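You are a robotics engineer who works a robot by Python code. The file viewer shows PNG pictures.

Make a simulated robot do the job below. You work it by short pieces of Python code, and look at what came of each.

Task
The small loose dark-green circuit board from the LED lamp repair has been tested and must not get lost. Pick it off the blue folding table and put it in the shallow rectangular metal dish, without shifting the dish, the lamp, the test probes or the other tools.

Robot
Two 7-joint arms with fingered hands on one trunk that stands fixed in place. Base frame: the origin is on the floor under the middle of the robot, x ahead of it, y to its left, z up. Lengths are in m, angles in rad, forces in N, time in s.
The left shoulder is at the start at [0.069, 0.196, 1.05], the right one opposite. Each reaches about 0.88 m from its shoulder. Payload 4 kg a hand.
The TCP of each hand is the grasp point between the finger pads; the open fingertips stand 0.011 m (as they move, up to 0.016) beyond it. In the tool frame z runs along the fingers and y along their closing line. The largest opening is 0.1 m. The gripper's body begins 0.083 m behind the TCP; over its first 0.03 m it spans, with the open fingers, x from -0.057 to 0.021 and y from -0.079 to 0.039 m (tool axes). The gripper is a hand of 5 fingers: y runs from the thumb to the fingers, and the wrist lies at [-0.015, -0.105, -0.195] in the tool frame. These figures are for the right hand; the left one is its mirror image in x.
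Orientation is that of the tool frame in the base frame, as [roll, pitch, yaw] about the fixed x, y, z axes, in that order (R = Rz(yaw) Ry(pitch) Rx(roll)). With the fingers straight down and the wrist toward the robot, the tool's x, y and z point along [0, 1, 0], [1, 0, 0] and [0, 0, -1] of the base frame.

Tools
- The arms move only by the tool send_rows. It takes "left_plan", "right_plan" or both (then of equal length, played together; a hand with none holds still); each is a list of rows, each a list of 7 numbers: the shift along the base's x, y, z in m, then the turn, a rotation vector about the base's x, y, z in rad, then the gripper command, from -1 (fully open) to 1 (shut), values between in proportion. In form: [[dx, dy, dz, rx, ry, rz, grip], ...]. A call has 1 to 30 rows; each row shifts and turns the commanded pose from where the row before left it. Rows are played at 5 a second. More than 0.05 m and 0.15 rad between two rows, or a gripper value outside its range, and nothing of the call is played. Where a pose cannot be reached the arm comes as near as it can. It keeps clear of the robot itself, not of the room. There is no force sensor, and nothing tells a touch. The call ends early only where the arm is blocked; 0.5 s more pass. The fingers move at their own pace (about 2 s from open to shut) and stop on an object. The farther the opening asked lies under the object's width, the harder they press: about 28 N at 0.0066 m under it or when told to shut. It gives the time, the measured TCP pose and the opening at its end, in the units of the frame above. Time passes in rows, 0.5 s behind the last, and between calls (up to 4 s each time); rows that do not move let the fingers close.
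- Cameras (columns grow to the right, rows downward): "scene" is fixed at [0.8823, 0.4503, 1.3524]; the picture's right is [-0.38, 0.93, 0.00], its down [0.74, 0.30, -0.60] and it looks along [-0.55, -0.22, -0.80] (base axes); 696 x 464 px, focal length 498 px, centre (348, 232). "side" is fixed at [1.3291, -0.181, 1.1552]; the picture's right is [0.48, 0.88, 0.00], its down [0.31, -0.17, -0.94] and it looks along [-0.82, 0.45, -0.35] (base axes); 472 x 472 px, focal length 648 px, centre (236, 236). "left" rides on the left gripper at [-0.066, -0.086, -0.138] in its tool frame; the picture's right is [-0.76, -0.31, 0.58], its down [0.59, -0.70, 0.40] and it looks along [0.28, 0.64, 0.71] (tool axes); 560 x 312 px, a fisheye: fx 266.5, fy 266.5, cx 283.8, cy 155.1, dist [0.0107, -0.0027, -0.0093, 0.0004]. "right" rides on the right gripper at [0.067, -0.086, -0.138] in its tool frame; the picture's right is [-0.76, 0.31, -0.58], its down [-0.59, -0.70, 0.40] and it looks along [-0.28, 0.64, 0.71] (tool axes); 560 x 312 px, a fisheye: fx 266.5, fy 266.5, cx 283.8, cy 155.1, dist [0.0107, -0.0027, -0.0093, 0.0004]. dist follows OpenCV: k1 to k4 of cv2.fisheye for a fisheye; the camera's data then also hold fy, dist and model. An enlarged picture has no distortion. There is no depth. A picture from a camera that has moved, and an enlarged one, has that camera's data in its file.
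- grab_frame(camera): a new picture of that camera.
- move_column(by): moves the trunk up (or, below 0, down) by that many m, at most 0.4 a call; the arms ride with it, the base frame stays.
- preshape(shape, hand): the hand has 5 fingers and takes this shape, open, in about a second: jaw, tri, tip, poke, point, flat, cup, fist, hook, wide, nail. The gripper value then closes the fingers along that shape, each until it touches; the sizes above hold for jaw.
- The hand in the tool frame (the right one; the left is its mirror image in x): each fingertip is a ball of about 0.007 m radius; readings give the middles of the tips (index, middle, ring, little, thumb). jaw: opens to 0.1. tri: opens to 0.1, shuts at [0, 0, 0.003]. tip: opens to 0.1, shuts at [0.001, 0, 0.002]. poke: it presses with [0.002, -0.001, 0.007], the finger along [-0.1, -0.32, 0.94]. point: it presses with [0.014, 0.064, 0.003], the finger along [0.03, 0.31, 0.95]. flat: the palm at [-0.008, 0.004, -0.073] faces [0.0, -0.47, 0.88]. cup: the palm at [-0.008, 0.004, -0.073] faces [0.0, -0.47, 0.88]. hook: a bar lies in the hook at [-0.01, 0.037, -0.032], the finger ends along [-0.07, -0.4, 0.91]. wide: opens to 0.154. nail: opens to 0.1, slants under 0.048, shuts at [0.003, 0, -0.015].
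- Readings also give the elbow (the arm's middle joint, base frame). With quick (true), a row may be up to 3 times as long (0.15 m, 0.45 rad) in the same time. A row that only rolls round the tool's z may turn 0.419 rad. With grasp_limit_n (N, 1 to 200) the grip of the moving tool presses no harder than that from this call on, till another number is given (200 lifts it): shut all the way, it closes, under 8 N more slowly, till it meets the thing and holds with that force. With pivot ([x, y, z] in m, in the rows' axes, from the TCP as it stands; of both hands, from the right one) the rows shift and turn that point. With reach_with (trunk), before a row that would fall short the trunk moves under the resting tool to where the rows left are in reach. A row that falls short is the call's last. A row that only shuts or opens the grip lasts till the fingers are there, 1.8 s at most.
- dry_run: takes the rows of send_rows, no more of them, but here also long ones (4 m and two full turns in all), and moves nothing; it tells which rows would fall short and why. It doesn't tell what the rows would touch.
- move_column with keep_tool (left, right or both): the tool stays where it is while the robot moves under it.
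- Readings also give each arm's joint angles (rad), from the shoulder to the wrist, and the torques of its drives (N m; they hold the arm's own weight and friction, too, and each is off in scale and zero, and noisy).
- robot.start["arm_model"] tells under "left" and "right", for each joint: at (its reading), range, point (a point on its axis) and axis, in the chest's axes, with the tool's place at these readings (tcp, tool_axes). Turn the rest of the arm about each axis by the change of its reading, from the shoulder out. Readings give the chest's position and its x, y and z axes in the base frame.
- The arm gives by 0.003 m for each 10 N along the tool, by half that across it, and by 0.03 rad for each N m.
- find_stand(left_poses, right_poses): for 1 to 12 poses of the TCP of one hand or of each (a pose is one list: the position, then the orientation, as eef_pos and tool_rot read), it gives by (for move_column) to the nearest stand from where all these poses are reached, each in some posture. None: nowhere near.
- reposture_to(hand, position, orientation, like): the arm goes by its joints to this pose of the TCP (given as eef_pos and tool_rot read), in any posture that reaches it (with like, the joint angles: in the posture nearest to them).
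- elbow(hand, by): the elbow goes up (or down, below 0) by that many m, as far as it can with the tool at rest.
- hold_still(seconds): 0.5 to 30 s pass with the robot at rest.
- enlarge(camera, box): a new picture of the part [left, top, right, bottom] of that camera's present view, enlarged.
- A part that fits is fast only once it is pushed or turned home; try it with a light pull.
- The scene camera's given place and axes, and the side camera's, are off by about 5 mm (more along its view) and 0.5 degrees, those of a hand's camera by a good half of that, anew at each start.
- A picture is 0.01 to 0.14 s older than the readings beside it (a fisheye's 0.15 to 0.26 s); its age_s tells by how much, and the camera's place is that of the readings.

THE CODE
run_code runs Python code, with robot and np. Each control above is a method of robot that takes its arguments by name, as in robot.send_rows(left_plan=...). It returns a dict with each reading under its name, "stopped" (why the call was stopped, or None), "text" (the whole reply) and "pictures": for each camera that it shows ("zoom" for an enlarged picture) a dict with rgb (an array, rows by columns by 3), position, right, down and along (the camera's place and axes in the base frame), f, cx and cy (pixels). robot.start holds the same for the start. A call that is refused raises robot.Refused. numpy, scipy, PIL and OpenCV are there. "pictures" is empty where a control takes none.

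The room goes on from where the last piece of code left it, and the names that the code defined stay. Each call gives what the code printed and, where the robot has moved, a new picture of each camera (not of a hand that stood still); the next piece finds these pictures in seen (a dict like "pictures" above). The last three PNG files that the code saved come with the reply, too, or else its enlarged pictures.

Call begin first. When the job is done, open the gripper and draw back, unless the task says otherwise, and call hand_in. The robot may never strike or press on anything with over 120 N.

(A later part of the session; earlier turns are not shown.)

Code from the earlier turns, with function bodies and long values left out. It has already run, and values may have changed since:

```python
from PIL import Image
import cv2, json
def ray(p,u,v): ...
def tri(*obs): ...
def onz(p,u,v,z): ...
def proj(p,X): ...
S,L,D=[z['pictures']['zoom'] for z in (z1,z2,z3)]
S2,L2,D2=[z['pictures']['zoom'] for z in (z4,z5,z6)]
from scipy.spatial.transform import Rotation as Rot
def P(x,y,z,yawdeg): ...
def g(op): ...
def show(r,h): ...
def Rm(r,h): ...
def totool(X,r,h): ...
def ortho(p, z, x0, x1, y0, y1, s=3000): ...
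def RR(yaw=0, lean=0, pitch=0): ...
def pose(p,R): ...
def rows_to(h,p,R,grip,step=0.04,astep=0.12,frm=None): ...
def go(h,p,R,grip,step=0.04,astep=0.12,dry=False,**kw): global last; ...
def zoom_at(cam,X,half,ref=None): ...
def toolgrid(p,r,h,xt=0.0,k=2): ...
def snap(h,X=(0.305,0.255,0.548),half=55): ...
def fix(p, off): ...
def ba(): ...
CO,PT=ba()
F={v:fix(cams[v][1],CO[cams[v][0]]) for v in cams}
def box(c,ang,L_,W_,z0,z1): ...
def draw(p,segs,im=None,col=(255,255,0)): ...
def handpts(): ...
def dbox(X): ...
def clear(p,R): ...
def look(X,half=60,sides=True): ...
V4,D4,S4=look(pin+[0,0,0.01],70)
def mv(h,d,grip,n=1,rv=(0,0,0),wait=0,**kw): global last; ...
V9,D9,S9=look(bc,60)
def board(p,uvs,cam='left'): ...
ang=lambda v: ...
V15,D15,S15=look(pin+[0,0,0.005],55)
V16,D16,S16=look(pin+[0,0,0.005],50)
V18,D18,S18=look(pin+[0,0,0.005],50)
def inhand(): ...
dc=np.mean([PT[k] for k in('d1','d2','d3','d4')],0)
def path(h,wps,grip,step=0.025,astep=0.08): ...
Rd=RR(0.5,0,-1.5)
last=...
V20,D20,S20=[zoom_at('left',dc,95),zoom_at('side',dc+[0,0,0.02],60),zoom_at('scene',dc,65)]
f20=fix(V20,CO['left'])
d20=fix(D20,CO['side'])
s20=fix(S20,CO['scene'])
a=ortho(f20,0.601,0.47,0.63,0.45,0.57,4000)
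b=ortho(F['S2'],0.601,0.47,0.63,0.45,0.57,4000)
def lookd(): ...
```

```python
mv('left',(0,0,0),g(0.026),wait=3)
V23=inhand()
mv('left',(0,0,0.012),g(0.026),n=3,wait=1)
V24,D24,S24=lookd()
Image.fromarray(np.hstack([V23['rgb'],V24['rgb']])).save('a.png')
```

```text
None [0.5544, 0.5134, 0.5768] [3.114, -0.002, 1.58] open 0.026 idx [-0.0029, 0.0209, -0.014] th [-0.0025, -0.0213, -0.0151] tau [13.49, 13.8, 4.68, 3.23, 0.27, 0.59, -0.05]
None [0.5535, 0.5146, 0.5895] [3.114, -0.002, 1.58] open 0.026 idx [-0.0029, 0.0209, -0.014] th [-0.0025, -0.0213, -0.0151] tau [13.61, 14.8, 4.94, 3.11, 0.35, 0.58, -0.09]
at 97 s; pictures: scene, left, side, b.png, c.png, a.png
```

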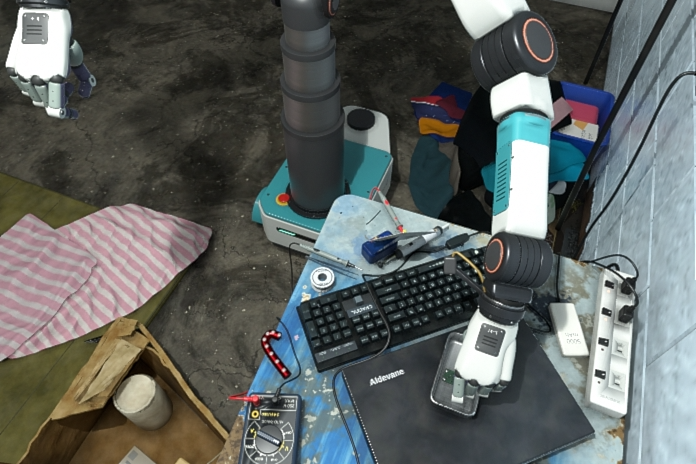

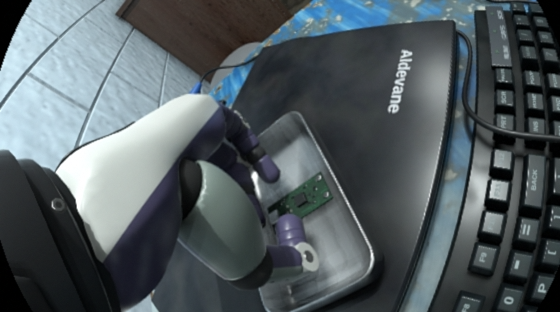

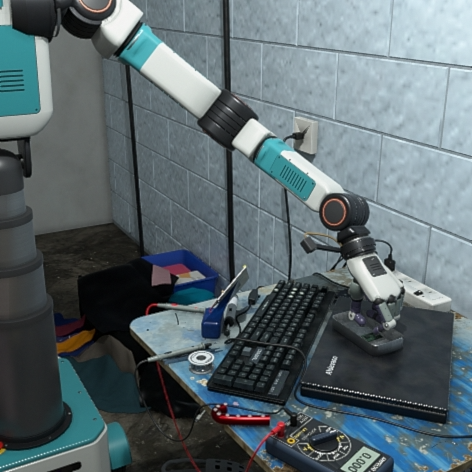

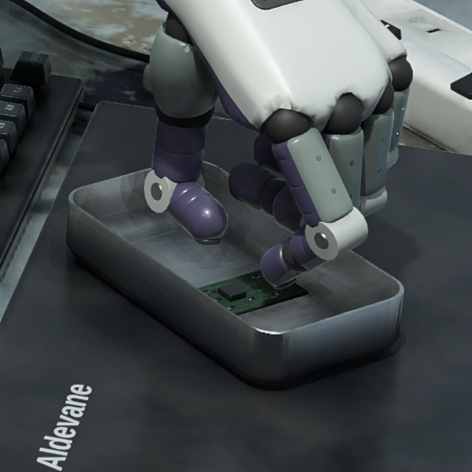

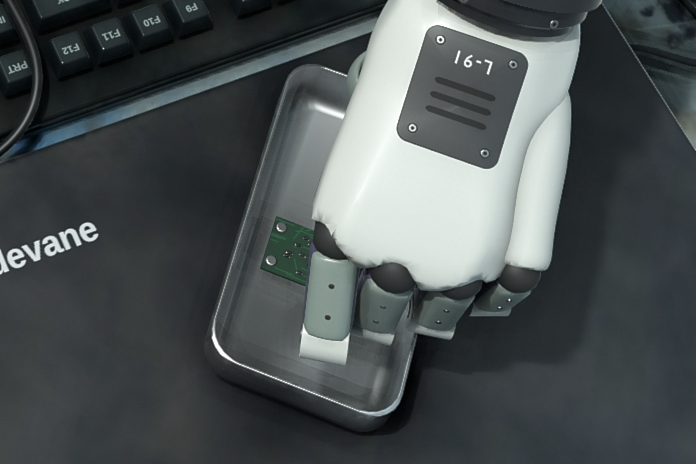

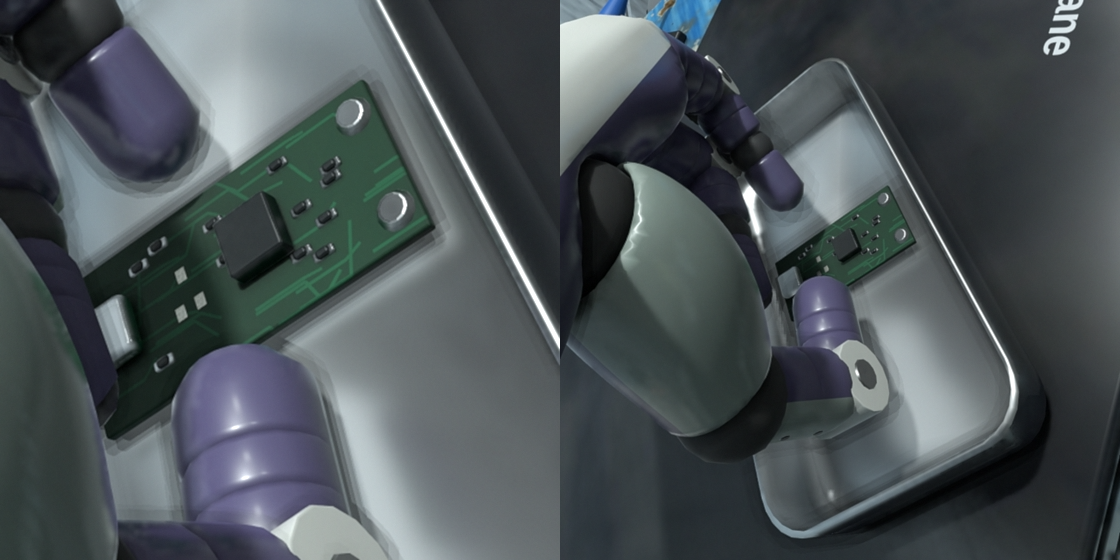

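```python
mv('left',(0,0,0.06),g(0.026),n=4)
wps=[((0.52,0.33,0.65),Rd),((0.47,0.22,0.645),Rd),((0.32,0.22,0.635),RR(0,5)),((0.29,0.235,0.625),RR(-5,10))]
rows=path('left',wps,g(0.026),step=0.03);print(len(rows));print(robot.dry_run(left_plan=rows)['text'])
p=np.array(last['left_eef_pos']);R=Rm(last,'left');m=[]
for rw in rows:
    p=p+rw[:3];R=Rot.from_rotvec(rw[3:6]).as_matrix()@R;m.append(min(clear(p,R).values()))
print(m)
if min(m)>25:
    last=robot.send_rows(left_plan=rows);show(last,'left')
    last=robot.preshape(shape='poke',hand='left');mv('left',(0,0,0),1.0,wait=1)
    V25,D25,S25=look(np.array([0.278,0.265,0.55]),70)
```

```text
None [0.5541, 0.514, 0.6492] [3.114, -0.002, 1.581] open 0.026 idx [-0.0029, 0.0209, -0.014] th [-0.0025, -0.0213, -0.0151] tau [13.12, 14.72, 6.25, 2.95, 0.23, 0.59, -0.08]
20
every row is in reach
left fingertips at the last pose, as now bent (base frame): [[0.309, 0.228, 0.639], [0.278, 0.24, 0.658], [0.274, 0.253, 0.67], [0.276, 0.261, 0.679], [0.269, 0.233, 0.64]]
[164.1, 141.6, 120.8, 102.4, 87.9, 79.0, 73.9, 64.0, 57.3, 56.0, 63.0, 76.6, 69.7, 61.5, 54.5, 52.7, 60.3, 72.8, 78.0, 79.4]
None t 102.9 left [0.2882, 0.2364, 0.6244] [-3.138, -0.17, 1.482] open 0.026 tips [[-0.0029, 0.0209, -0.014], [0.0082, -0.0124, -0.0325], [0.0236, -0.0172, -0.0408], [0.0331, -0.0157, -0.0493], [-0.0025, -0.0213, -0.0151]] q [-0.396, 0.808, -0.463, 2.246, -0.227, -1.042, 0.85] tau [1.66, 7.56, 2.87, 5.46, -0.61, 0.26, -0.11] elbow [-0.0419, 0.4334, 0.9023]
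None [0.2884, 0.2364, 0.6246] [-3.136, -0.17, 1.482] open 0.0002 idx [-0.0026, 0.0018, 0.0007] th [-0.006, -0.003, -0.0385] tau [1.63, 7.51, 2.71, 5.33, -0.75, 0.36, -0.01]
at 105 s; pictures: scene, left, side, a.png, b.png, c.png
```

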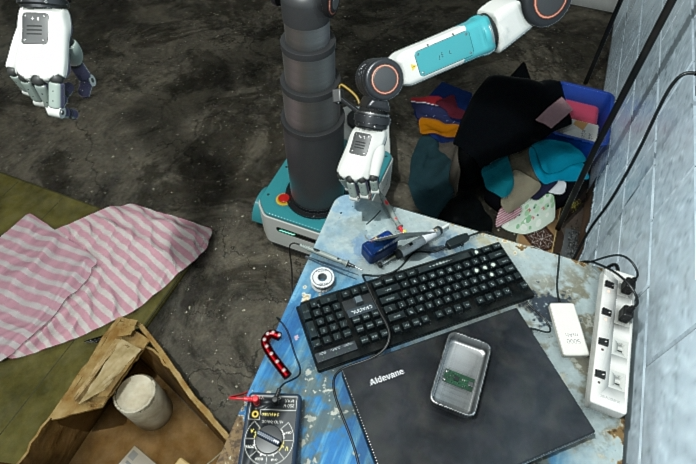

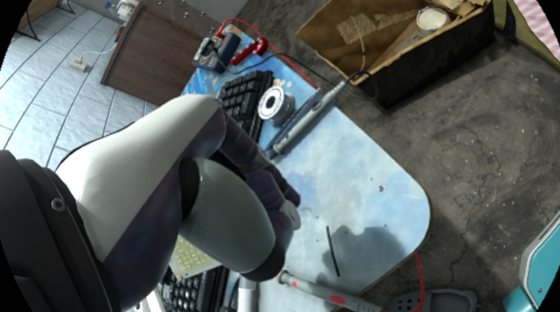

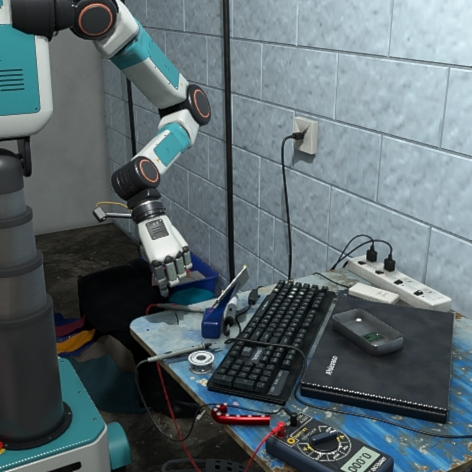

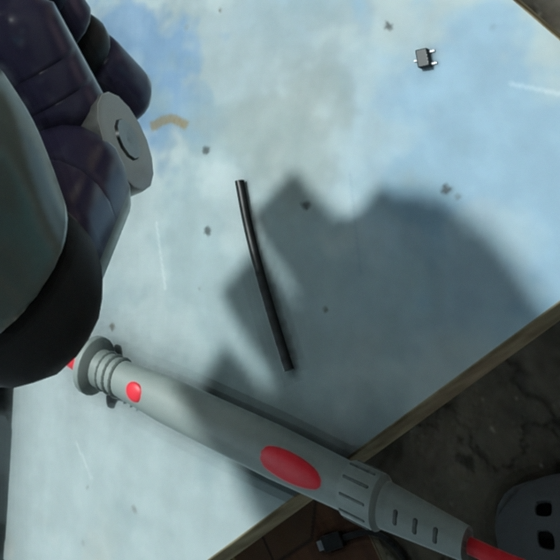

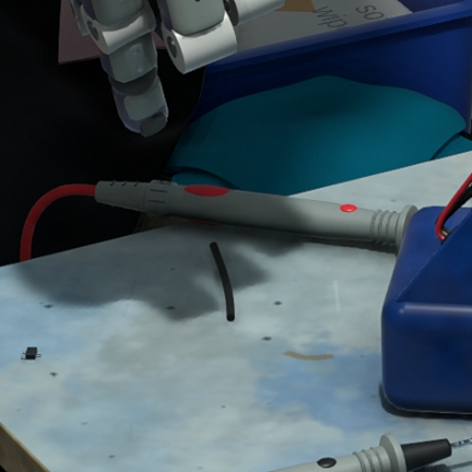

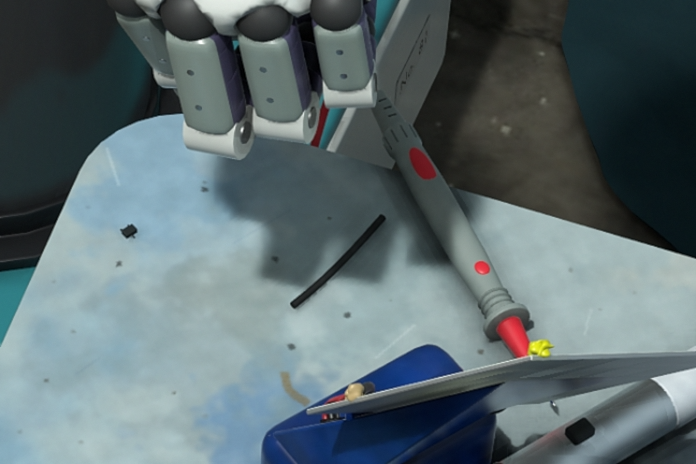

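```python
def wire(p,a,b,cam='left'):
    f=fix(p,CO[cam]);A_,B_=onz(f,*a,0.5503),onz(f,*b,0.5503);print(A_,B_,'angle',ang(A_-B_),'mid',(A_+B_)/2);return A_,B_
wA,wB=wire(V25,(240,181),(289,369));wire(S25,(293,305),(383,217),'scene');print('orig mid',(PT['wroot']+PT['wend'])/2)
tip=np.array([-0.002,0.001,0.0])
chains={'index':([tuple(tip),(-.004,.02,-.04),(-.008,.03,-.076)],[.0075,.009,.009]),
'middle':([(.009,-.011,-.031),(.011,.032,-.031),(.011,.03,-.078)],[.0075,.009,.009]),
'ring':([(.024,-.016,-.04),(.028,.026,-.04),(.03,.026,-.08)],[.0075,.009,.009]),
'little':([(.035,-.016,-.047),(.045,.018,-.048),(.048,.015,-.085),(.046,-.03,-.12)],[.0075,.009,.01,.013])}
HP=handpts()
R5=RR(-5,10);st=np.array([0.289,0.2465,0.558]);print(clear(st-R5@tip,R5),clear(np.array([0.293,0.272,0.558])-R5@tip,R5))
go('left',st-R5@tip+[0,0,0.008],R5,1.0,step=0.015)
for i in range(9):
    mv('left',(0,0,-0.0012),1.0,wait=1)
    if last['left_joint torques'][3]<4.8: break
V26,D26,S26=look(np.array([0.282,0.258,0.55]),70)
```

```text
[0.2978 0.2568 0.5503] [0.2532 0.2709 0.5503] angle -17.52314766574207 mid [0.2755 0.2639 0.5503]
[0.2977 0.2558 0.5503] [0.2531 0.27   0.5503] angle -17.72179835265585 mid [0.2754 0.2629 0.5503]
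orig mid [0.2772 0.2692 0.551 ]
{'index': 53.8, 'middle': 34.0, 'ring': 29.0, 'little': 29.8} {'index': 30.3, 'middle': 11.7, 'ring': 13.9, 'little': 23.5}
None t 106.2 left [0.2903, 0.2473, 0.5637] [3.138, -0.176, 1.484] open 0.0002 tips [[-0.0033, 0.0008, -0.0003], [0.0088, -0.0118, -0.032], [0.0241, -0.0169, -0.0408], [0.0344, -0.0154, -0.0478], [-0.006, -0.003, -0.0385]] q [-0.38, 0.74, -0.478, 2.04, -0.3, -0.874, 0.876] tau [0.41, 6.75, 2.7, 4.83, -0.71, 0.37, 0.03] elbow [-0.0472, 0.4172, 0.8863]
None [0.2905, 0.2475, 0.564] [3.138, -0.176, 1.484] open 0.0002 idx [-0.0033, 0.0008, -0.0003] th [-0.006, -0.003, -0.0385] tau [1.61, 6.85, 2.66, 5.08, -0.7, 0.37, -0.03]
None [0.2901, 0.2482, 0.5634] [3.138, -0.176, 1.484] open 0.0002 idx [-0.0033, 0.0008, -0.0003] th [-0.006, -0.003, -0.0385] tau [1.69, 6.48, 2.43, 4.98, -0.58, 0.37, -0.1]
None [0.2903, 0.2482, 0.563] [3.138, -0.176, 1.484] open 0.0002 idx [-0.0033, 0.0008, -0.0003] th [-0.006, -0.003, -0.0385] tau [1.09, 6.49, 2.47, 5.01, -0.61, 0.32, -0.03]
None [0.2899, 0.2487, 0.5613] [3.138, -0.177, 1.484] open 0.0002 idx [-0.0033, 0.0008, -0.0003] th [-0.006, -0.003, -0.0385] tau [0.59, 6.85, 2.68, 5.19, -0.65, 0.36, -0.07]
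None [0.29, 0.2487, 0.5609] [3.138, -0.176, 1.484] open 0.0002 idx [-0.0033, 0.0008, -0.0003] th [-0.006, -0.003, -0.0385] tau [1.59, 6.93, 2.56, 4.81, -0.63, 0.34, -0.05]
None [0.2887, 0.2475, 0.5595] [3.138, -0.176, 1.484] open 0.0002 idx [-0.0033, 0.0008, -0.0003] th [-0.006, -0.003, -0.0385] tau [0.47, 6.79, 2.32, 4.89, -0.53, 0.24, -0.04]
None [0.2901, 0.2469, 0.558] [3.136, -0.176, 1.485] open 0.0002 idx [-0.0033, 0.0008, -0.0003] th [-0.006, -0.003, -0.0385] tau [0.77, 6.47, 1.71, 4.19, -0.22, 0.21, -0.1]
at 110 s; pictures: scene, left, side, a.png, b.png, c.png
```

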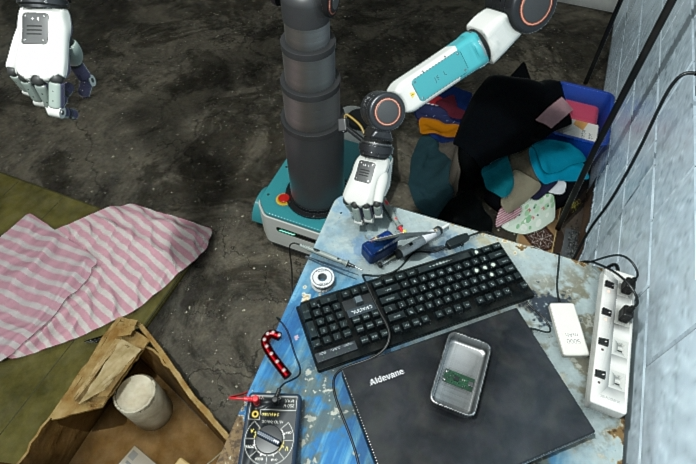

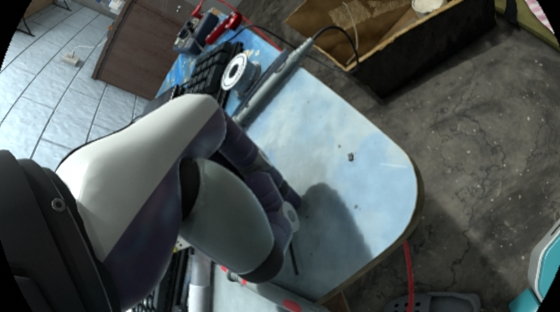

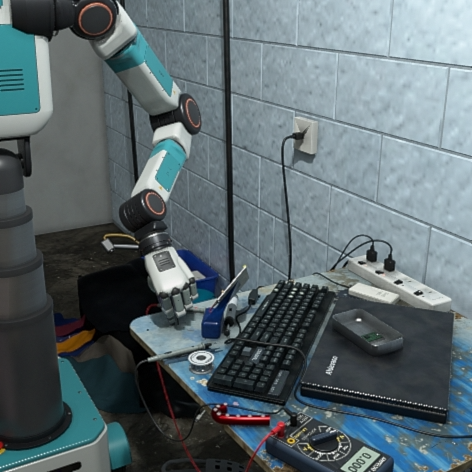

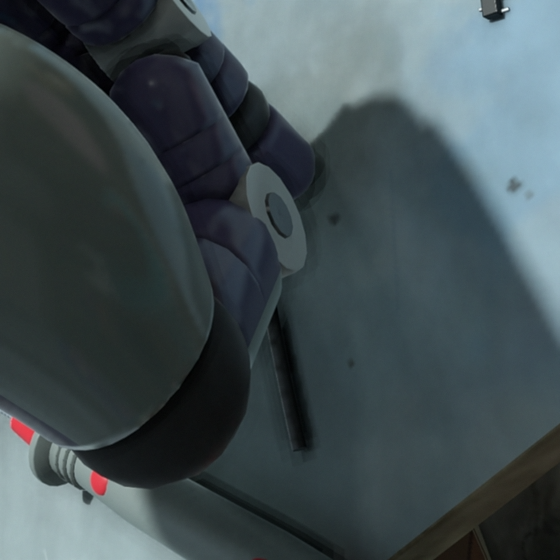

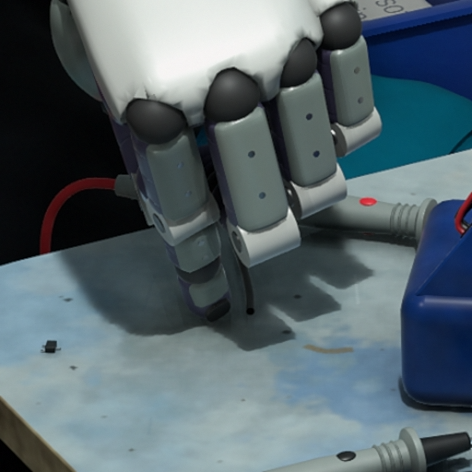

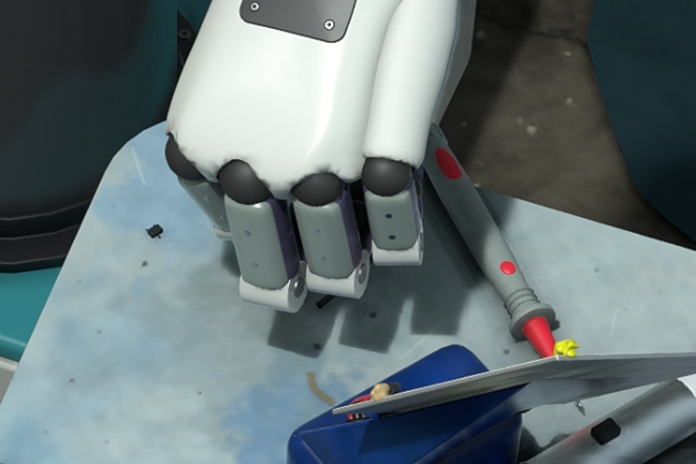

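```python
mv('left',(0.001,0.015,0.0003),1.0,n=8,wait=1)
V27,D27,S27=look(np.array([0.282,0.265,0.55]),70)
```

```text
None [0.2891, 0.2621, 0.5592] [3.136, -0.176, 1.485] open 0.0002 idx [-0.0036, 0.0016, -0.0001] th [-0.006, -0.003, -0.0385] tau [0.23, 6.99, 2.98, 3.25, -0.46, 0.04, -0.09]
at 112 s; pictures: scene, left, side, a.png, b.png, c.png
```

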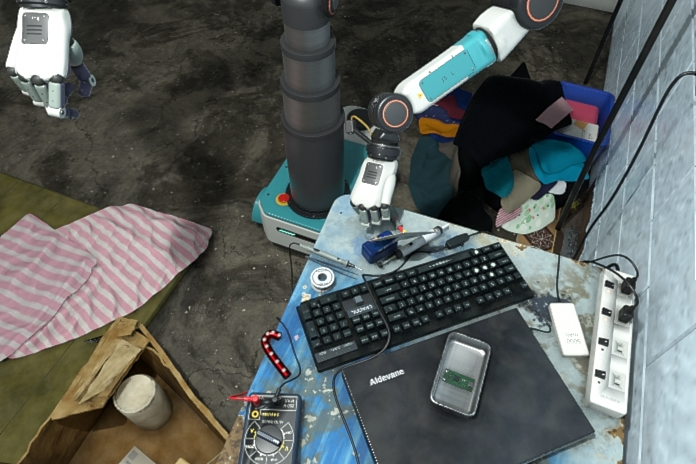

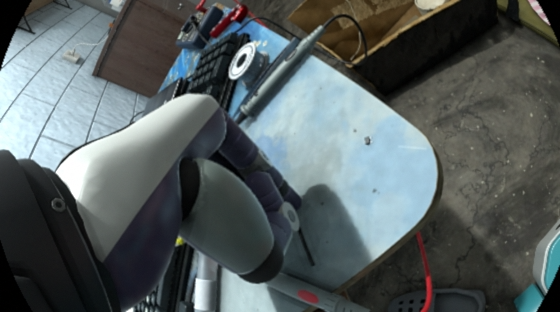

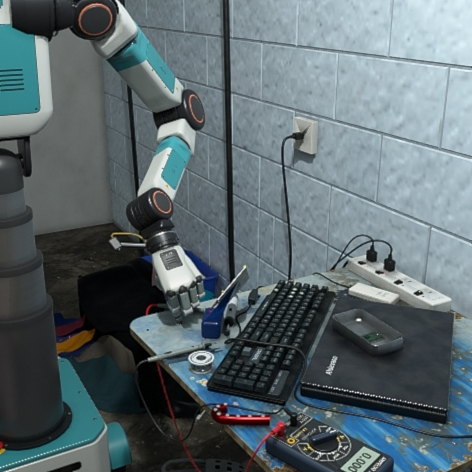

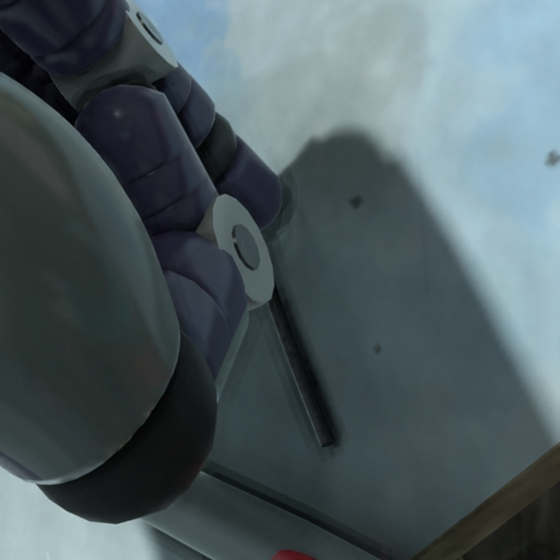

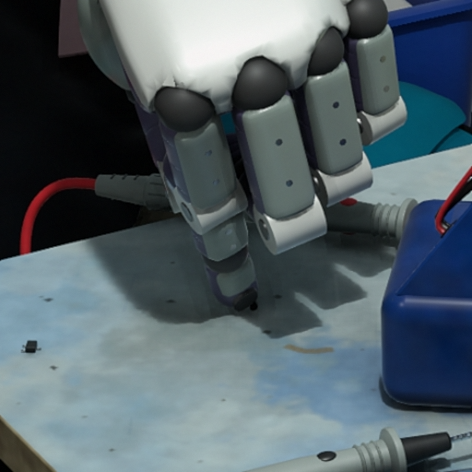

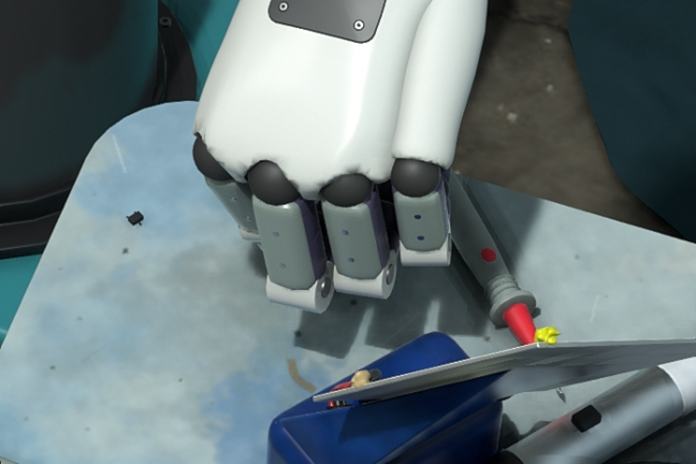

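```python
print(onz(fix(D27,CO['side']),253,307,0.5503),onz(fix(V27,CO['left']),329,443,0.5503))
mv('left',(0,-0.002,0.008),1.0,n=2)
mv('left',(0,-0.015,0.04),1.0,n=3,wait=1)
V28,D28,S28=look(np.array([0.278,0.265,0.55]),70)
```

```text
[0.2986 0.2625 0.5503] [0.2509 0.2712 0.5503]
None [0.2903, 0.2607, 0.5657] [3.138, -0.177, 1.484] open 0.0002 idx [-0.0036, 0.0016, -0.0001] th [-0.006, -0.003, -0.0385] tau [1.51, 8.23, 2.93, 5.01, -0.52, 0.37, -0.03]
None [0.2894, 0.2464, 0.607] [3.138, -0.176, 1.484] open 0.0002 idx [-0.0036, 0.0016, -0.0001] th [-0.006, -0.003, -0.0385] tau [0.74, 7.75, 2.96, 4.77, -0.63, 0.38, -0.08]
at 114 s; pictures: scene, left, side, a.png, b.png, c.png
```

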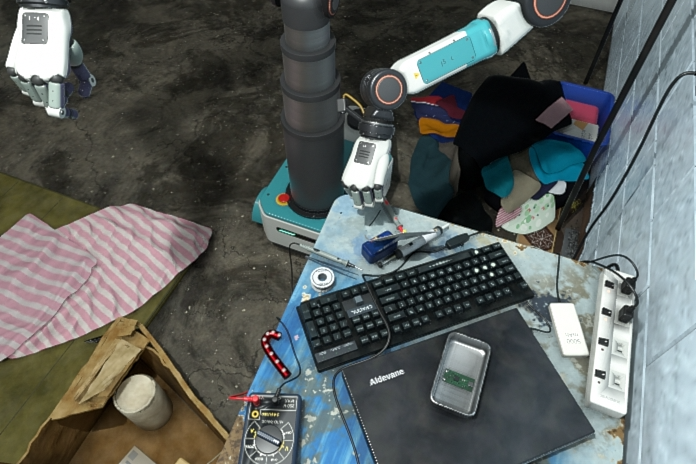

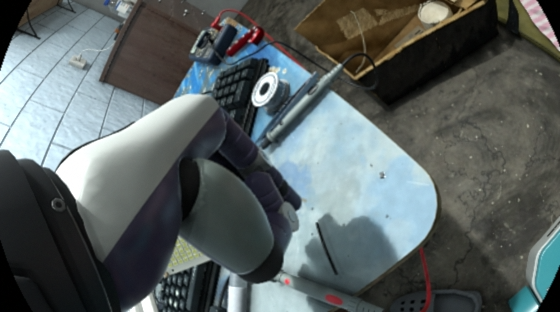

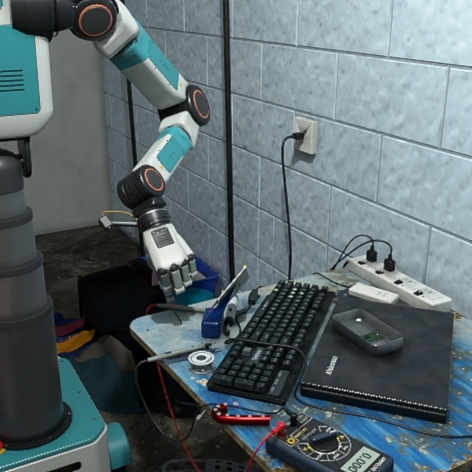

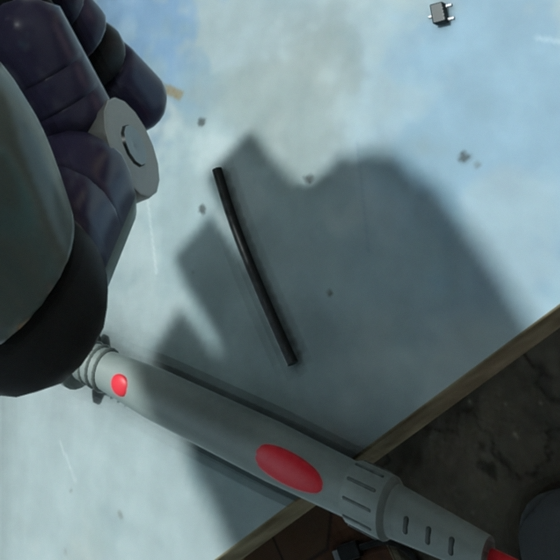

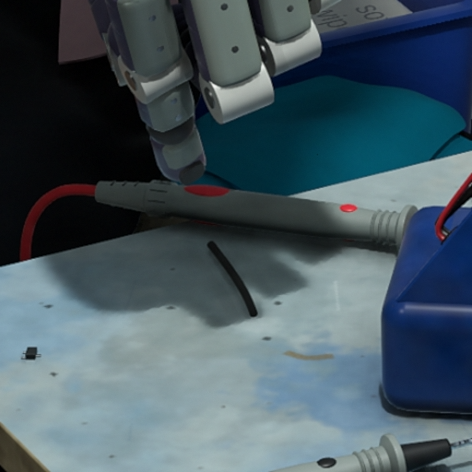

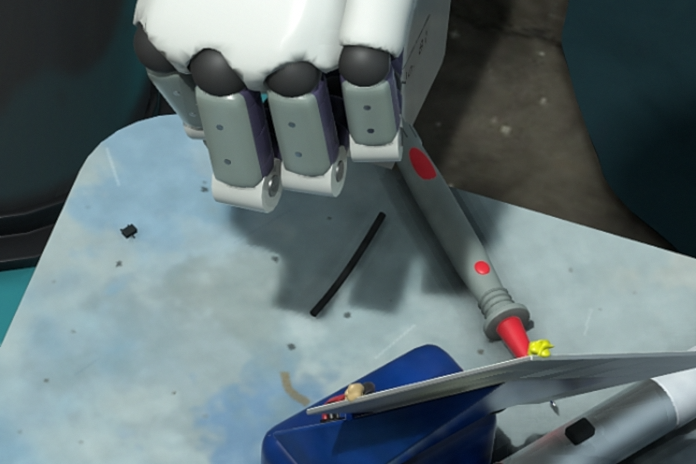

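```python
wire(V28,(218,169),(294,363));wire(S28,(313,315),(382,214),'scene')
R5=RR(-5,12);print(clear(np.array([0.291,0.277,0.558]),R5))
go('left',(0.290,0.254,0.566),R5,1.0,step=0.015)
mv('left',(0,0,0),1.0)
dz=0.5582-last['left_eef_pos'][2]
mv('left',(0.2905-last['left_eef_pos'][0],0,dz),1.0,n=4,wait=1)
dy=0.2765-last['left_eef_pos'][1]
mv('left',(0.001,dy,0),1.0,n=11,wait=1)
mv('left',(0,-0.002,0.008),1.0,n=2)
mv('left',(0,-0.025,0.04),1.0,n=3,wait=1)
V29,D29,S29=look(np.array([0.278,0.265,0.55]),70)
```

```text
[0.3005 0.2639 0.5503] [0.253  0.2706 0.5503] angle -8.051994257596332 mid [0.2767 0.2672 0.5503]
[0.299  0.263  0.5503] [0.2521 0.2693 0.5503] angle -7.5654428962128835 mid [0.2755 0.2662 0.5503]
{'index': 29.1, 'middle': 10.9, 'ring': 14.1, 'little': 24.4}
None t 115.2 left [0.2934, 0.2542, 0.5649] [-3.141, -0.212, 1.484] open 0.0002 tips [[-0.0036, 0.0016, -0.0001], [0.0088, -0.0118, -0.032], [0.0241, -0.0169, -0.0408], [0.0344, -0.0154, -0.0478], [-0.006, -0.003, -0.0385]] q [-0.375, 0.735, -0.48, 2.042, -0.321, -0.904, 0.862] tau [1.04, 7.29, 2.6, 5.32, -0.63, 0.22, -0.08] elbow [-0.0443, 0.4155, 0.8827]
None [0.2908, 0.2553, 0.566] [-3.141, -0.212, 1.484] open 0.0002 idx [-0.0036, 0.0016, -0.0001] th [-0.006, -0.003, -0.0385] tau [0.92, 7.9, 3.07, 4.84, -0.83, 0.39, -0.03]
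None [0.2911, 0.2545, 0.5595] [3.14, -0.212, 1.485] open 0.0002 idx [-0.0029, 0.0005, 0.0002] th [-0.006, -0.003, -0.0385] tau [0.21, 6.58, 1.74, 3.82, -0.13, 0.26, -0.04]
None [0.293, 0.2728, 0.5581] [3.14, -0.21, 1.485] open 0.0002 idx [-0.0026, 0.0023, -0.0003] th [-0.006, -0.003, -0.0385] tau [0.34, 8.11, 2.94, 3.79, -0.55, -0.02, -0.1]
None [0.291, 0.2733, 0.5635] [3.141, -0.21, 1.485] open 0.0002 idx [-0.0026, 0.0023, -0.0003] th [-0.006, -0.003, -0.0385] tau [0.64, 8.1, 3.22, 4.7, -0.58, 0.21, -0.1]
None [0.2918, 0.2487, 0.6048] [-3.141, -0.214, 1.483] open 0.0002 idx [-0.0026, 0.0023, -0.0003] th [-0.006, -0.003, -0.0385] tau [1.73, 6.68, 2.6, 4.9, -0.6, 0.28, -0.09]
at 121 s; pictures: scene, side, a.png, b.png, c.png
```

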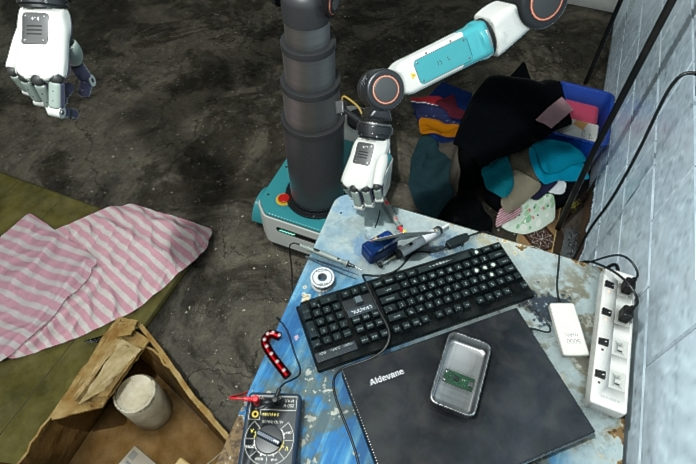

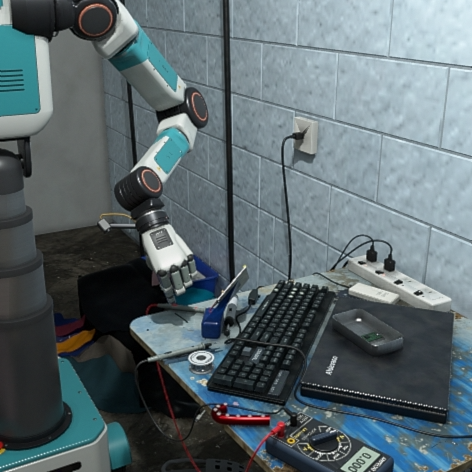

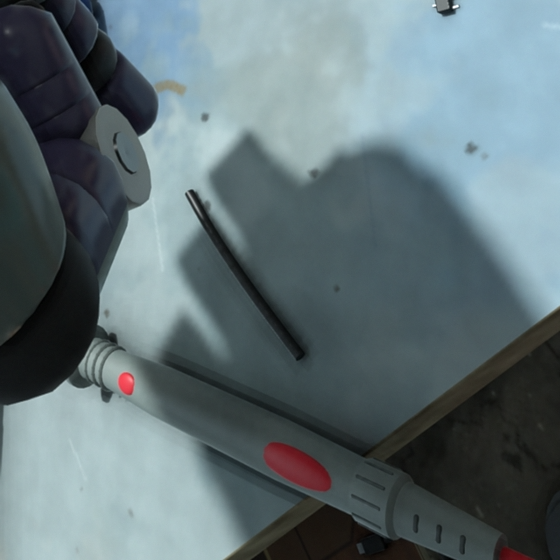

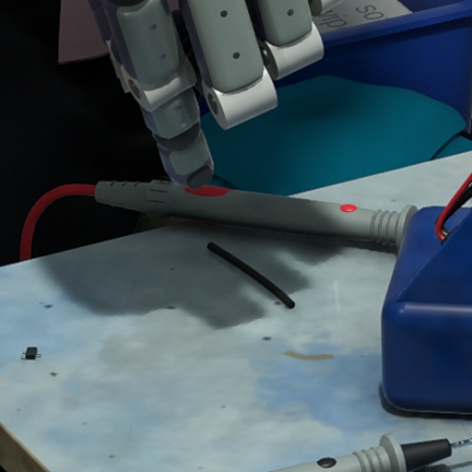

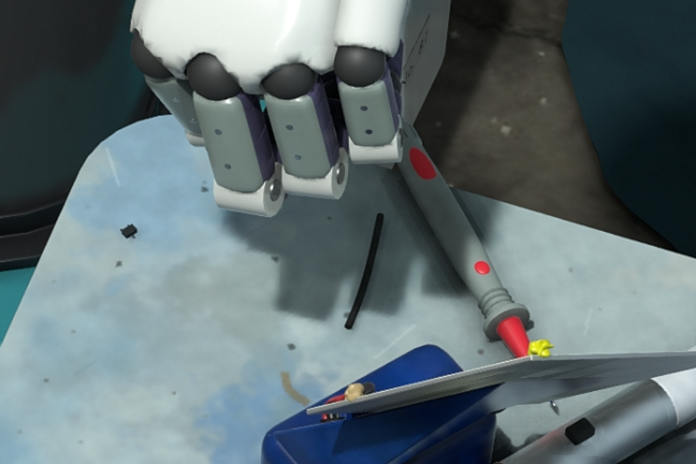

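```python
wire(V29,(190,192),(301,357));wire(S29,(348,327),(380,215),'scene')
go('left',(0.29,0.24,0.70),RR(-10,0),1.0,step=0.025)
go('left',(0.33,0.28,0.79),RR(-10,0),1.0,step=0.03)
go('left',(0.33,0.4775,0.92),RR(0,0),1.0,dry=True)
go('left',(0.33,0.4775,0.92),RR(0,0),1.0)
last=robot.preshape(shape='jaw',hand='left');last=robot.preshape(shape='jaw',hand='right')
last=robot.send_rows(left_plan=[[0]*6+[-1]],right_plan=[[0]*6+[-1]]);show(last,'left');show(last,'right')
last=robot.hold_still(seconds=2)
e1=robot.enlarge(camera='scene',box=[320,180,440,280])['pictures']['zoom']
e2=robot.enlarge(camera='scene',box=[400,310,520,430])['pictures']['zoom']
e3=robot.enlarge(camera='side',box=[140,270,260,390])['pictures']['zoom']
e4=robot.enlarge(camera='side',box=[315,280,415,380])['pictures']['zoom']
df=lambda a,b:np.clip(np.abs(a.astype(int)-b.astype(int))*3,0,255).astype(np.uint8)
Image.fromarray(np.vstack([np.hstack([e1['rgb'],df(e1['rgb'],S['rgb'])]),np.hstack([e2['rgb'],df(e2['rgb'],S2['rgb'])])])).save('a.png')
Image.fromarray(np.vstack([np.hstack([e3['rgb'],df(e3['rgb'],D['rgb'])]),np.hstack([e4['rgb'],df(e4['rgb'],D2['rgb'])])])).save('b.png')
fs=robot.grab_frame(camera='scene')['pictures']['scene']
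Image.fromarray(df(fs['rgb'],robot.start['pictures']['scene']['rgb'])).save('c.png')
```

```text
[0.3004 0.2745 0.5503] [0.253  0.2687 0.5503] angle 6.945513378249348 mid [0.2767 0.2716 0.5503]
[0.2993 0.2749 0.5503] [0.2527 0.2688 0.5503] angle 7.485621546821603 mid [0.276  0.2719 0.5503]
None t 122.2 left [0.2895, 0.239, 0.7011] [3.14, 0.001, 1.391] open 0.0002 tips [[-0.0026, 0.0023, -0.0003], [0.0088, -0.0118, -0.032], [0.0241, -0.0169, -0.0408], [0.0344, -0.0154, -0.0478], [-0.006, -0.003, -0.0385]] q [-0.508, 1.103, -0.265, 2.442, 0.091, -0.92, 0.929] tau [2.16, 9.33, 3.55, 4.6, -0.47, 0.37, -0.07] elbow [-0.0159, 0.501, 0.9822]
None t 123.2 left [0.3222, 0.2681, 0.766] [-3.141, 0.003, 1.393] open 0.0002 tips [[-0.0026, 0.0023, -0.0003], [0.0088, -0.0118, -0.032], [0.0241, -0.0169, -0.0408], [0.0344, -0.0154, -0.0478], [-0.006, -0.003, -0.0385]] q [-0.681, 1.377, 0.08, 2.51, 0.325, -0.885, 1.047] tau [3.96, 8.81, 5.21, 3.55, -0.65, 0.35, -0.12] elbow [0.0251, 0.5339, 1.0656]
every row is in reach
left fingertips at the last pose, as now bent (base frame): [[0.331, 0.477, 0.92], [0.317, 0.489, 0.952], [0.312, 0.504, 0.961], [0.313, 0.515, 0.968], [0.326, 0.474, 0.959]]
None t 125.1 left [0.3296, 0.4817, 0.9238] [-3.14, 0.004, 1.569] open 0.0002 tips [[-0.0026, 0.0023, -0.0003], [0.0088, -0.0118, -0.032], [0.0241, -0.0169, -0.0408], [0.0344, -0.0154, -0.0478], [-0.006, -0.003, -0.0385]] q [-0.803, 0.97, 1.169, 2.222, 1.325, -1.278, 0.091] tau [0.77, 10.92, 7.14, 0.92, -0.18, 0.58, 0.0] elbow [-0.0776, 0.4956, 1.0168]
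None t 127.2 left [0.3298, 0.4815, 0.9234] [-3.139, 0.002, 1.571] open 0.099 tips [[-0.0065, 0.0545, -0.0004], [0.0105, 0.0563, 0.0037], [0.0267, 0.0571, -0.0003], [0.0447, 0.0538, -0.0208], [0.0007, -0.0581, 0.0028]] q [-0.805, 0.972, 1.168, 2.224, 1.321, -1.278, 0.094] tau [1.35, 10.01, 7.36, 1.06, -0.06, 0.69, -0.05] elbow [-0.0776, 0.4972, 1.0152]
None t 127.2 right [0.5002, -0.1225, 0.8814] [3.14, 0.005, 1.915] open 0.098 tips [[0.0061, 0.0551, 0.0004], [-0.0114, 0.0561, 0.0042], [-0.0283, 0.0567, 0.0011], [-0.0426, 0.0523, -0.0202], [0.0002, -0.0586, 0.0023]] q [0.808, 0.721, -0.702, 2.176, 0.726, -1.548, 0.621] tau [13.76, 4.23, 6.34, 5.64, -0.23, 0.87, 0.26] elbow [0.2428, -0.4054, 0.9401]
at 129 s; pictures: scene, right, left, side, a.png, b.png, c.png
```

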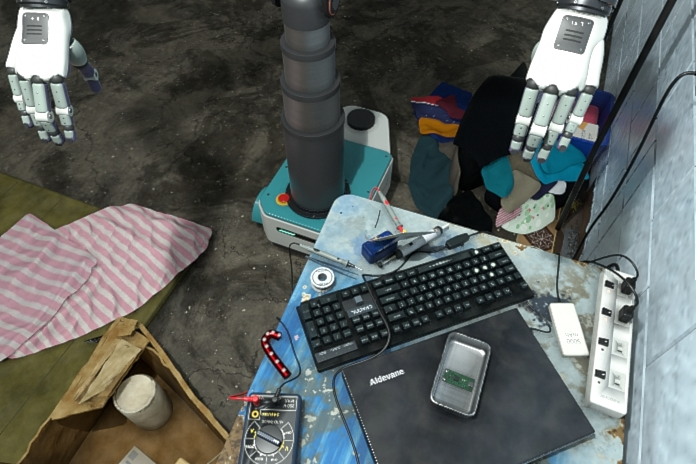

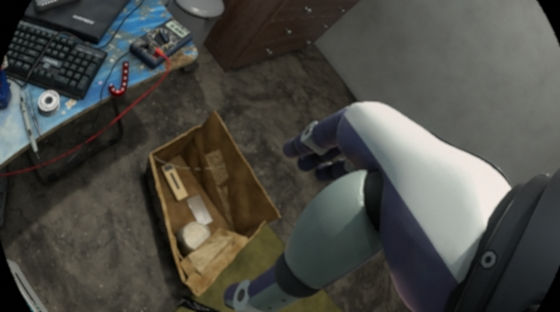

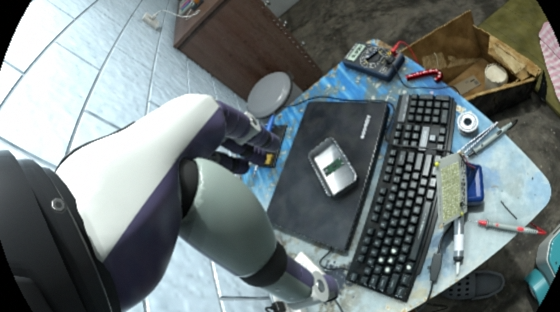

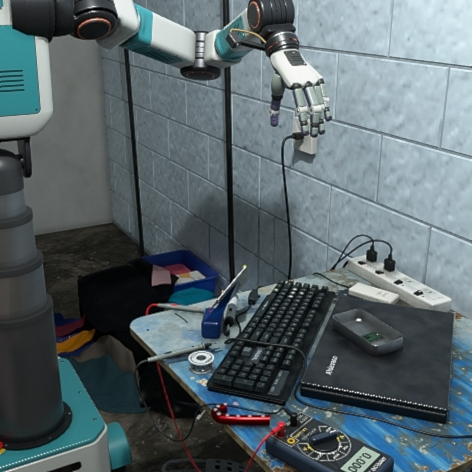

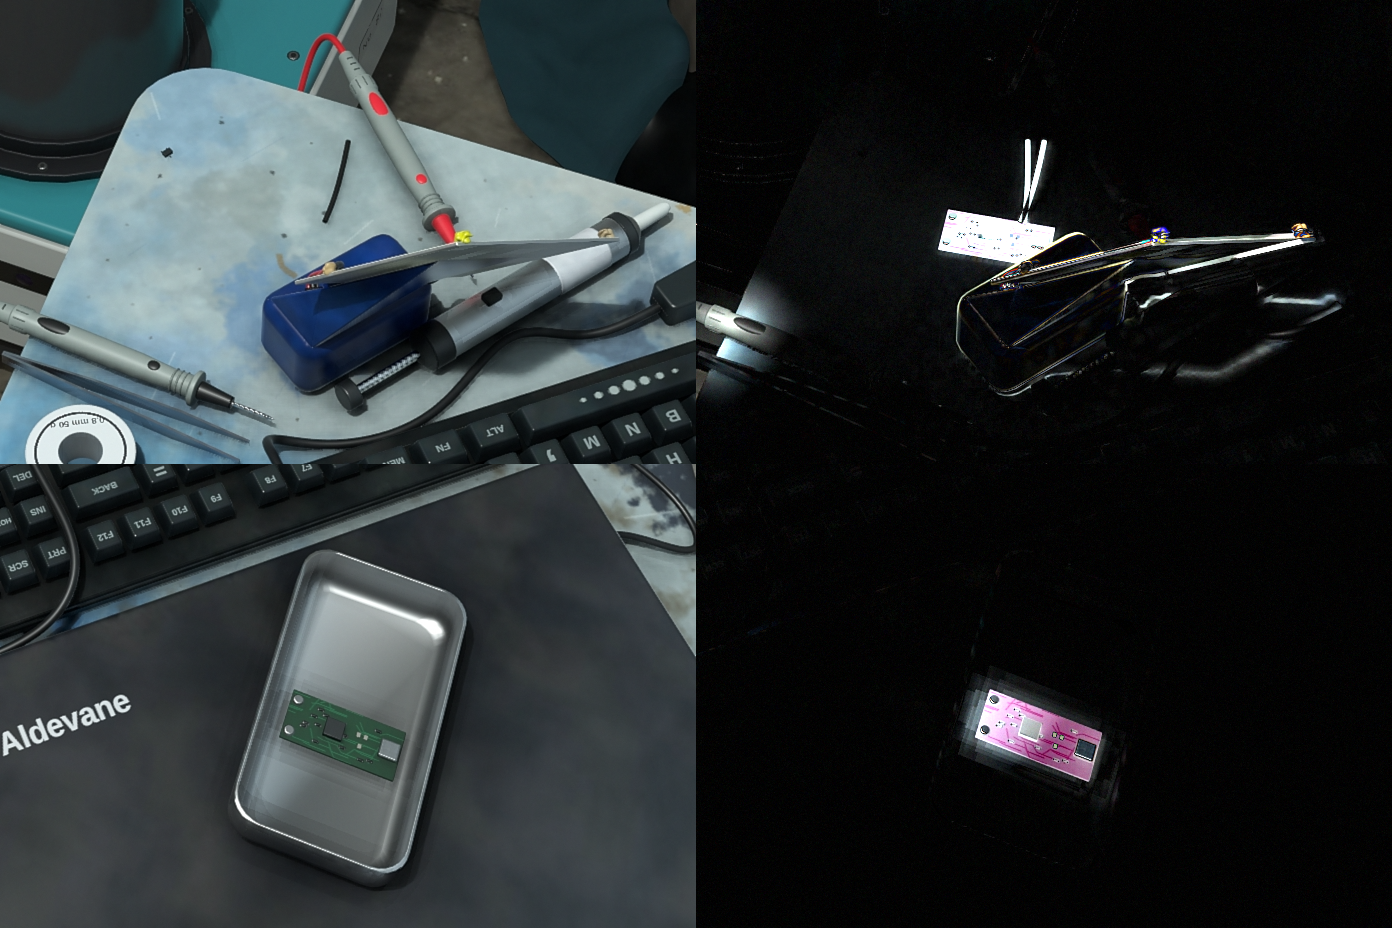

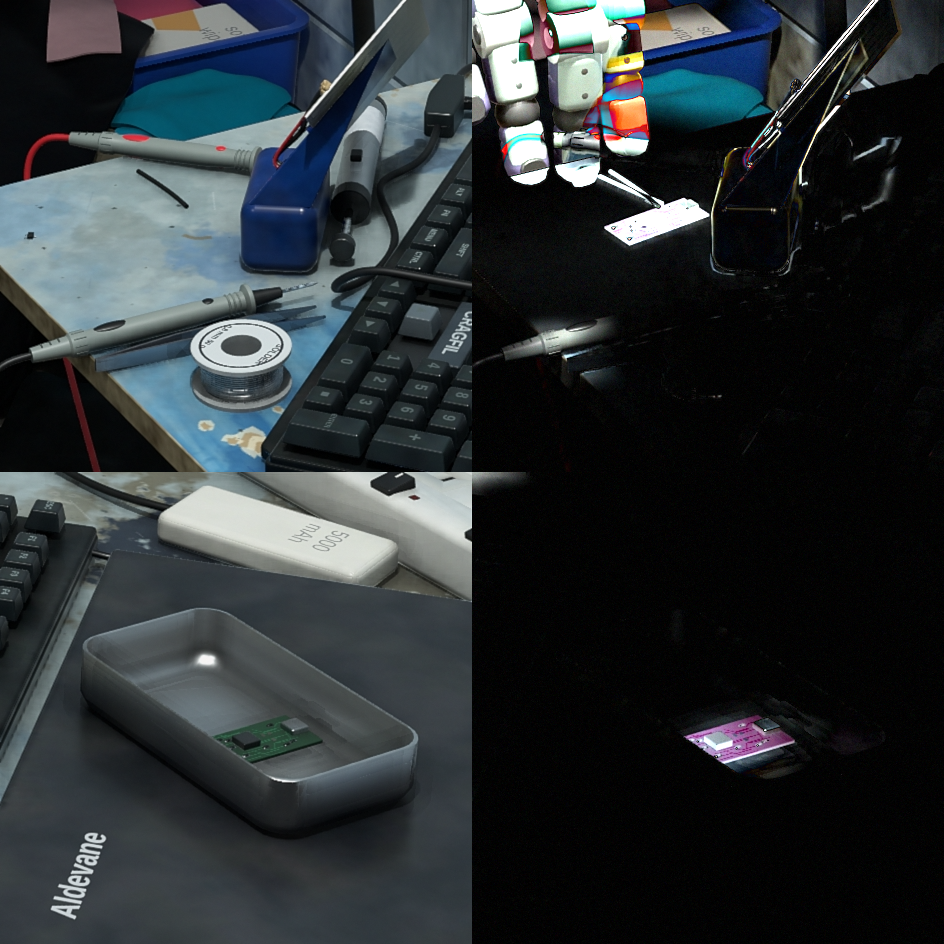

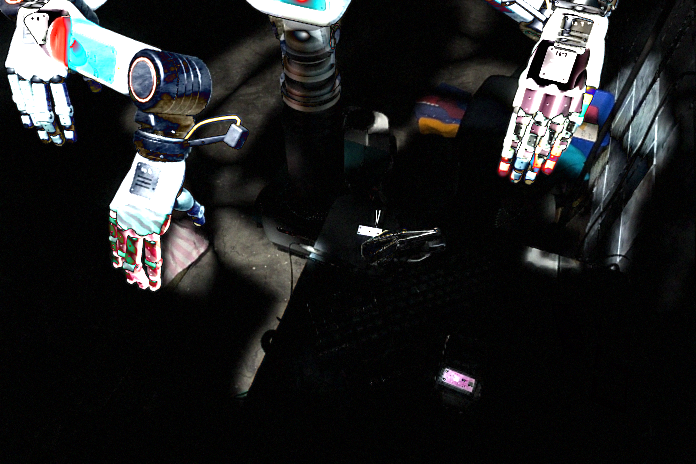

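```python
def shift(a,b,X,h=14,s=14):
    ua,va=np.round(proj(a,X)).astype(int);ub,vb=np.round(proj(b,X)).astype(int)
    T=a['rgb'][va-h:va+h,ua-h:ua+h];W=b['rgb'][vb-h-s:vb+h+s,ub-h-s:ub+h+s]
    k=4;T=cv2.resize(T,None,fx=k,fy=k,interpolation=cv2.INTER_CUBIC);W=cv2.resize(W,None,fx=k,fy=k,interpolation=cv2.INTER_CUBIC)
    m=cv2.matchTemplate(W,T,cv2.TM_CCOEFF_NORMED);j,i=np.unravel_index(m.argmax(),m.shape)
    return (onz(b,ub+i/k-s,vb+j/k-s,X[2])-onz(a,ua,va,X[2]))[:2]*1000,round(float(m.max()),2)
for n,X in dict(top=(0.3838,0.3512,0.6827),tan1=(0.3882,0.304,0.6447),far=(0.3158,0.394,0.623),base1=onz(S,263,305,0.579),base2=onz(S,386,236,0.579)).items():
    print(n,shift(S,e1,np.array(X)))
X=np.array((0.3838,0.3512,0.6827))
for n,(a,b) in dict(s4_s9=(S4,S9),s15_s16=(S15,S16),s16_s18=(S16,S18),s25_s29=(S25,S29)).items():
    try: print(n,shift(a,b,X,h=12,s=10))
    except Exception as e: print(n,'n/a')
```

```text
top (array([1.3559, 0.2559]), 0.96)
tan1 (array([0.5132, 0.2889]), 0.51)
far (array([2.0076, 1.5992]), 0.72)
base1 (array([0.0403, 0.563 ]), 1.0)
base2 (array([0.5904, 1.3117]), 1.0)
s4_s9 (array([-0.0155, -0.0051]), 0.99)
s15_s16 (array([1.387, 0.251]), 0.97)
s16_s18 (array([0., 0.]), 0.99)
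s25_s29 (array([0., 0.]), 1.0)
at 129 s; pictures: none, as the robot has not moved
```

Request:
hand_in()

```text
Handed in.
```

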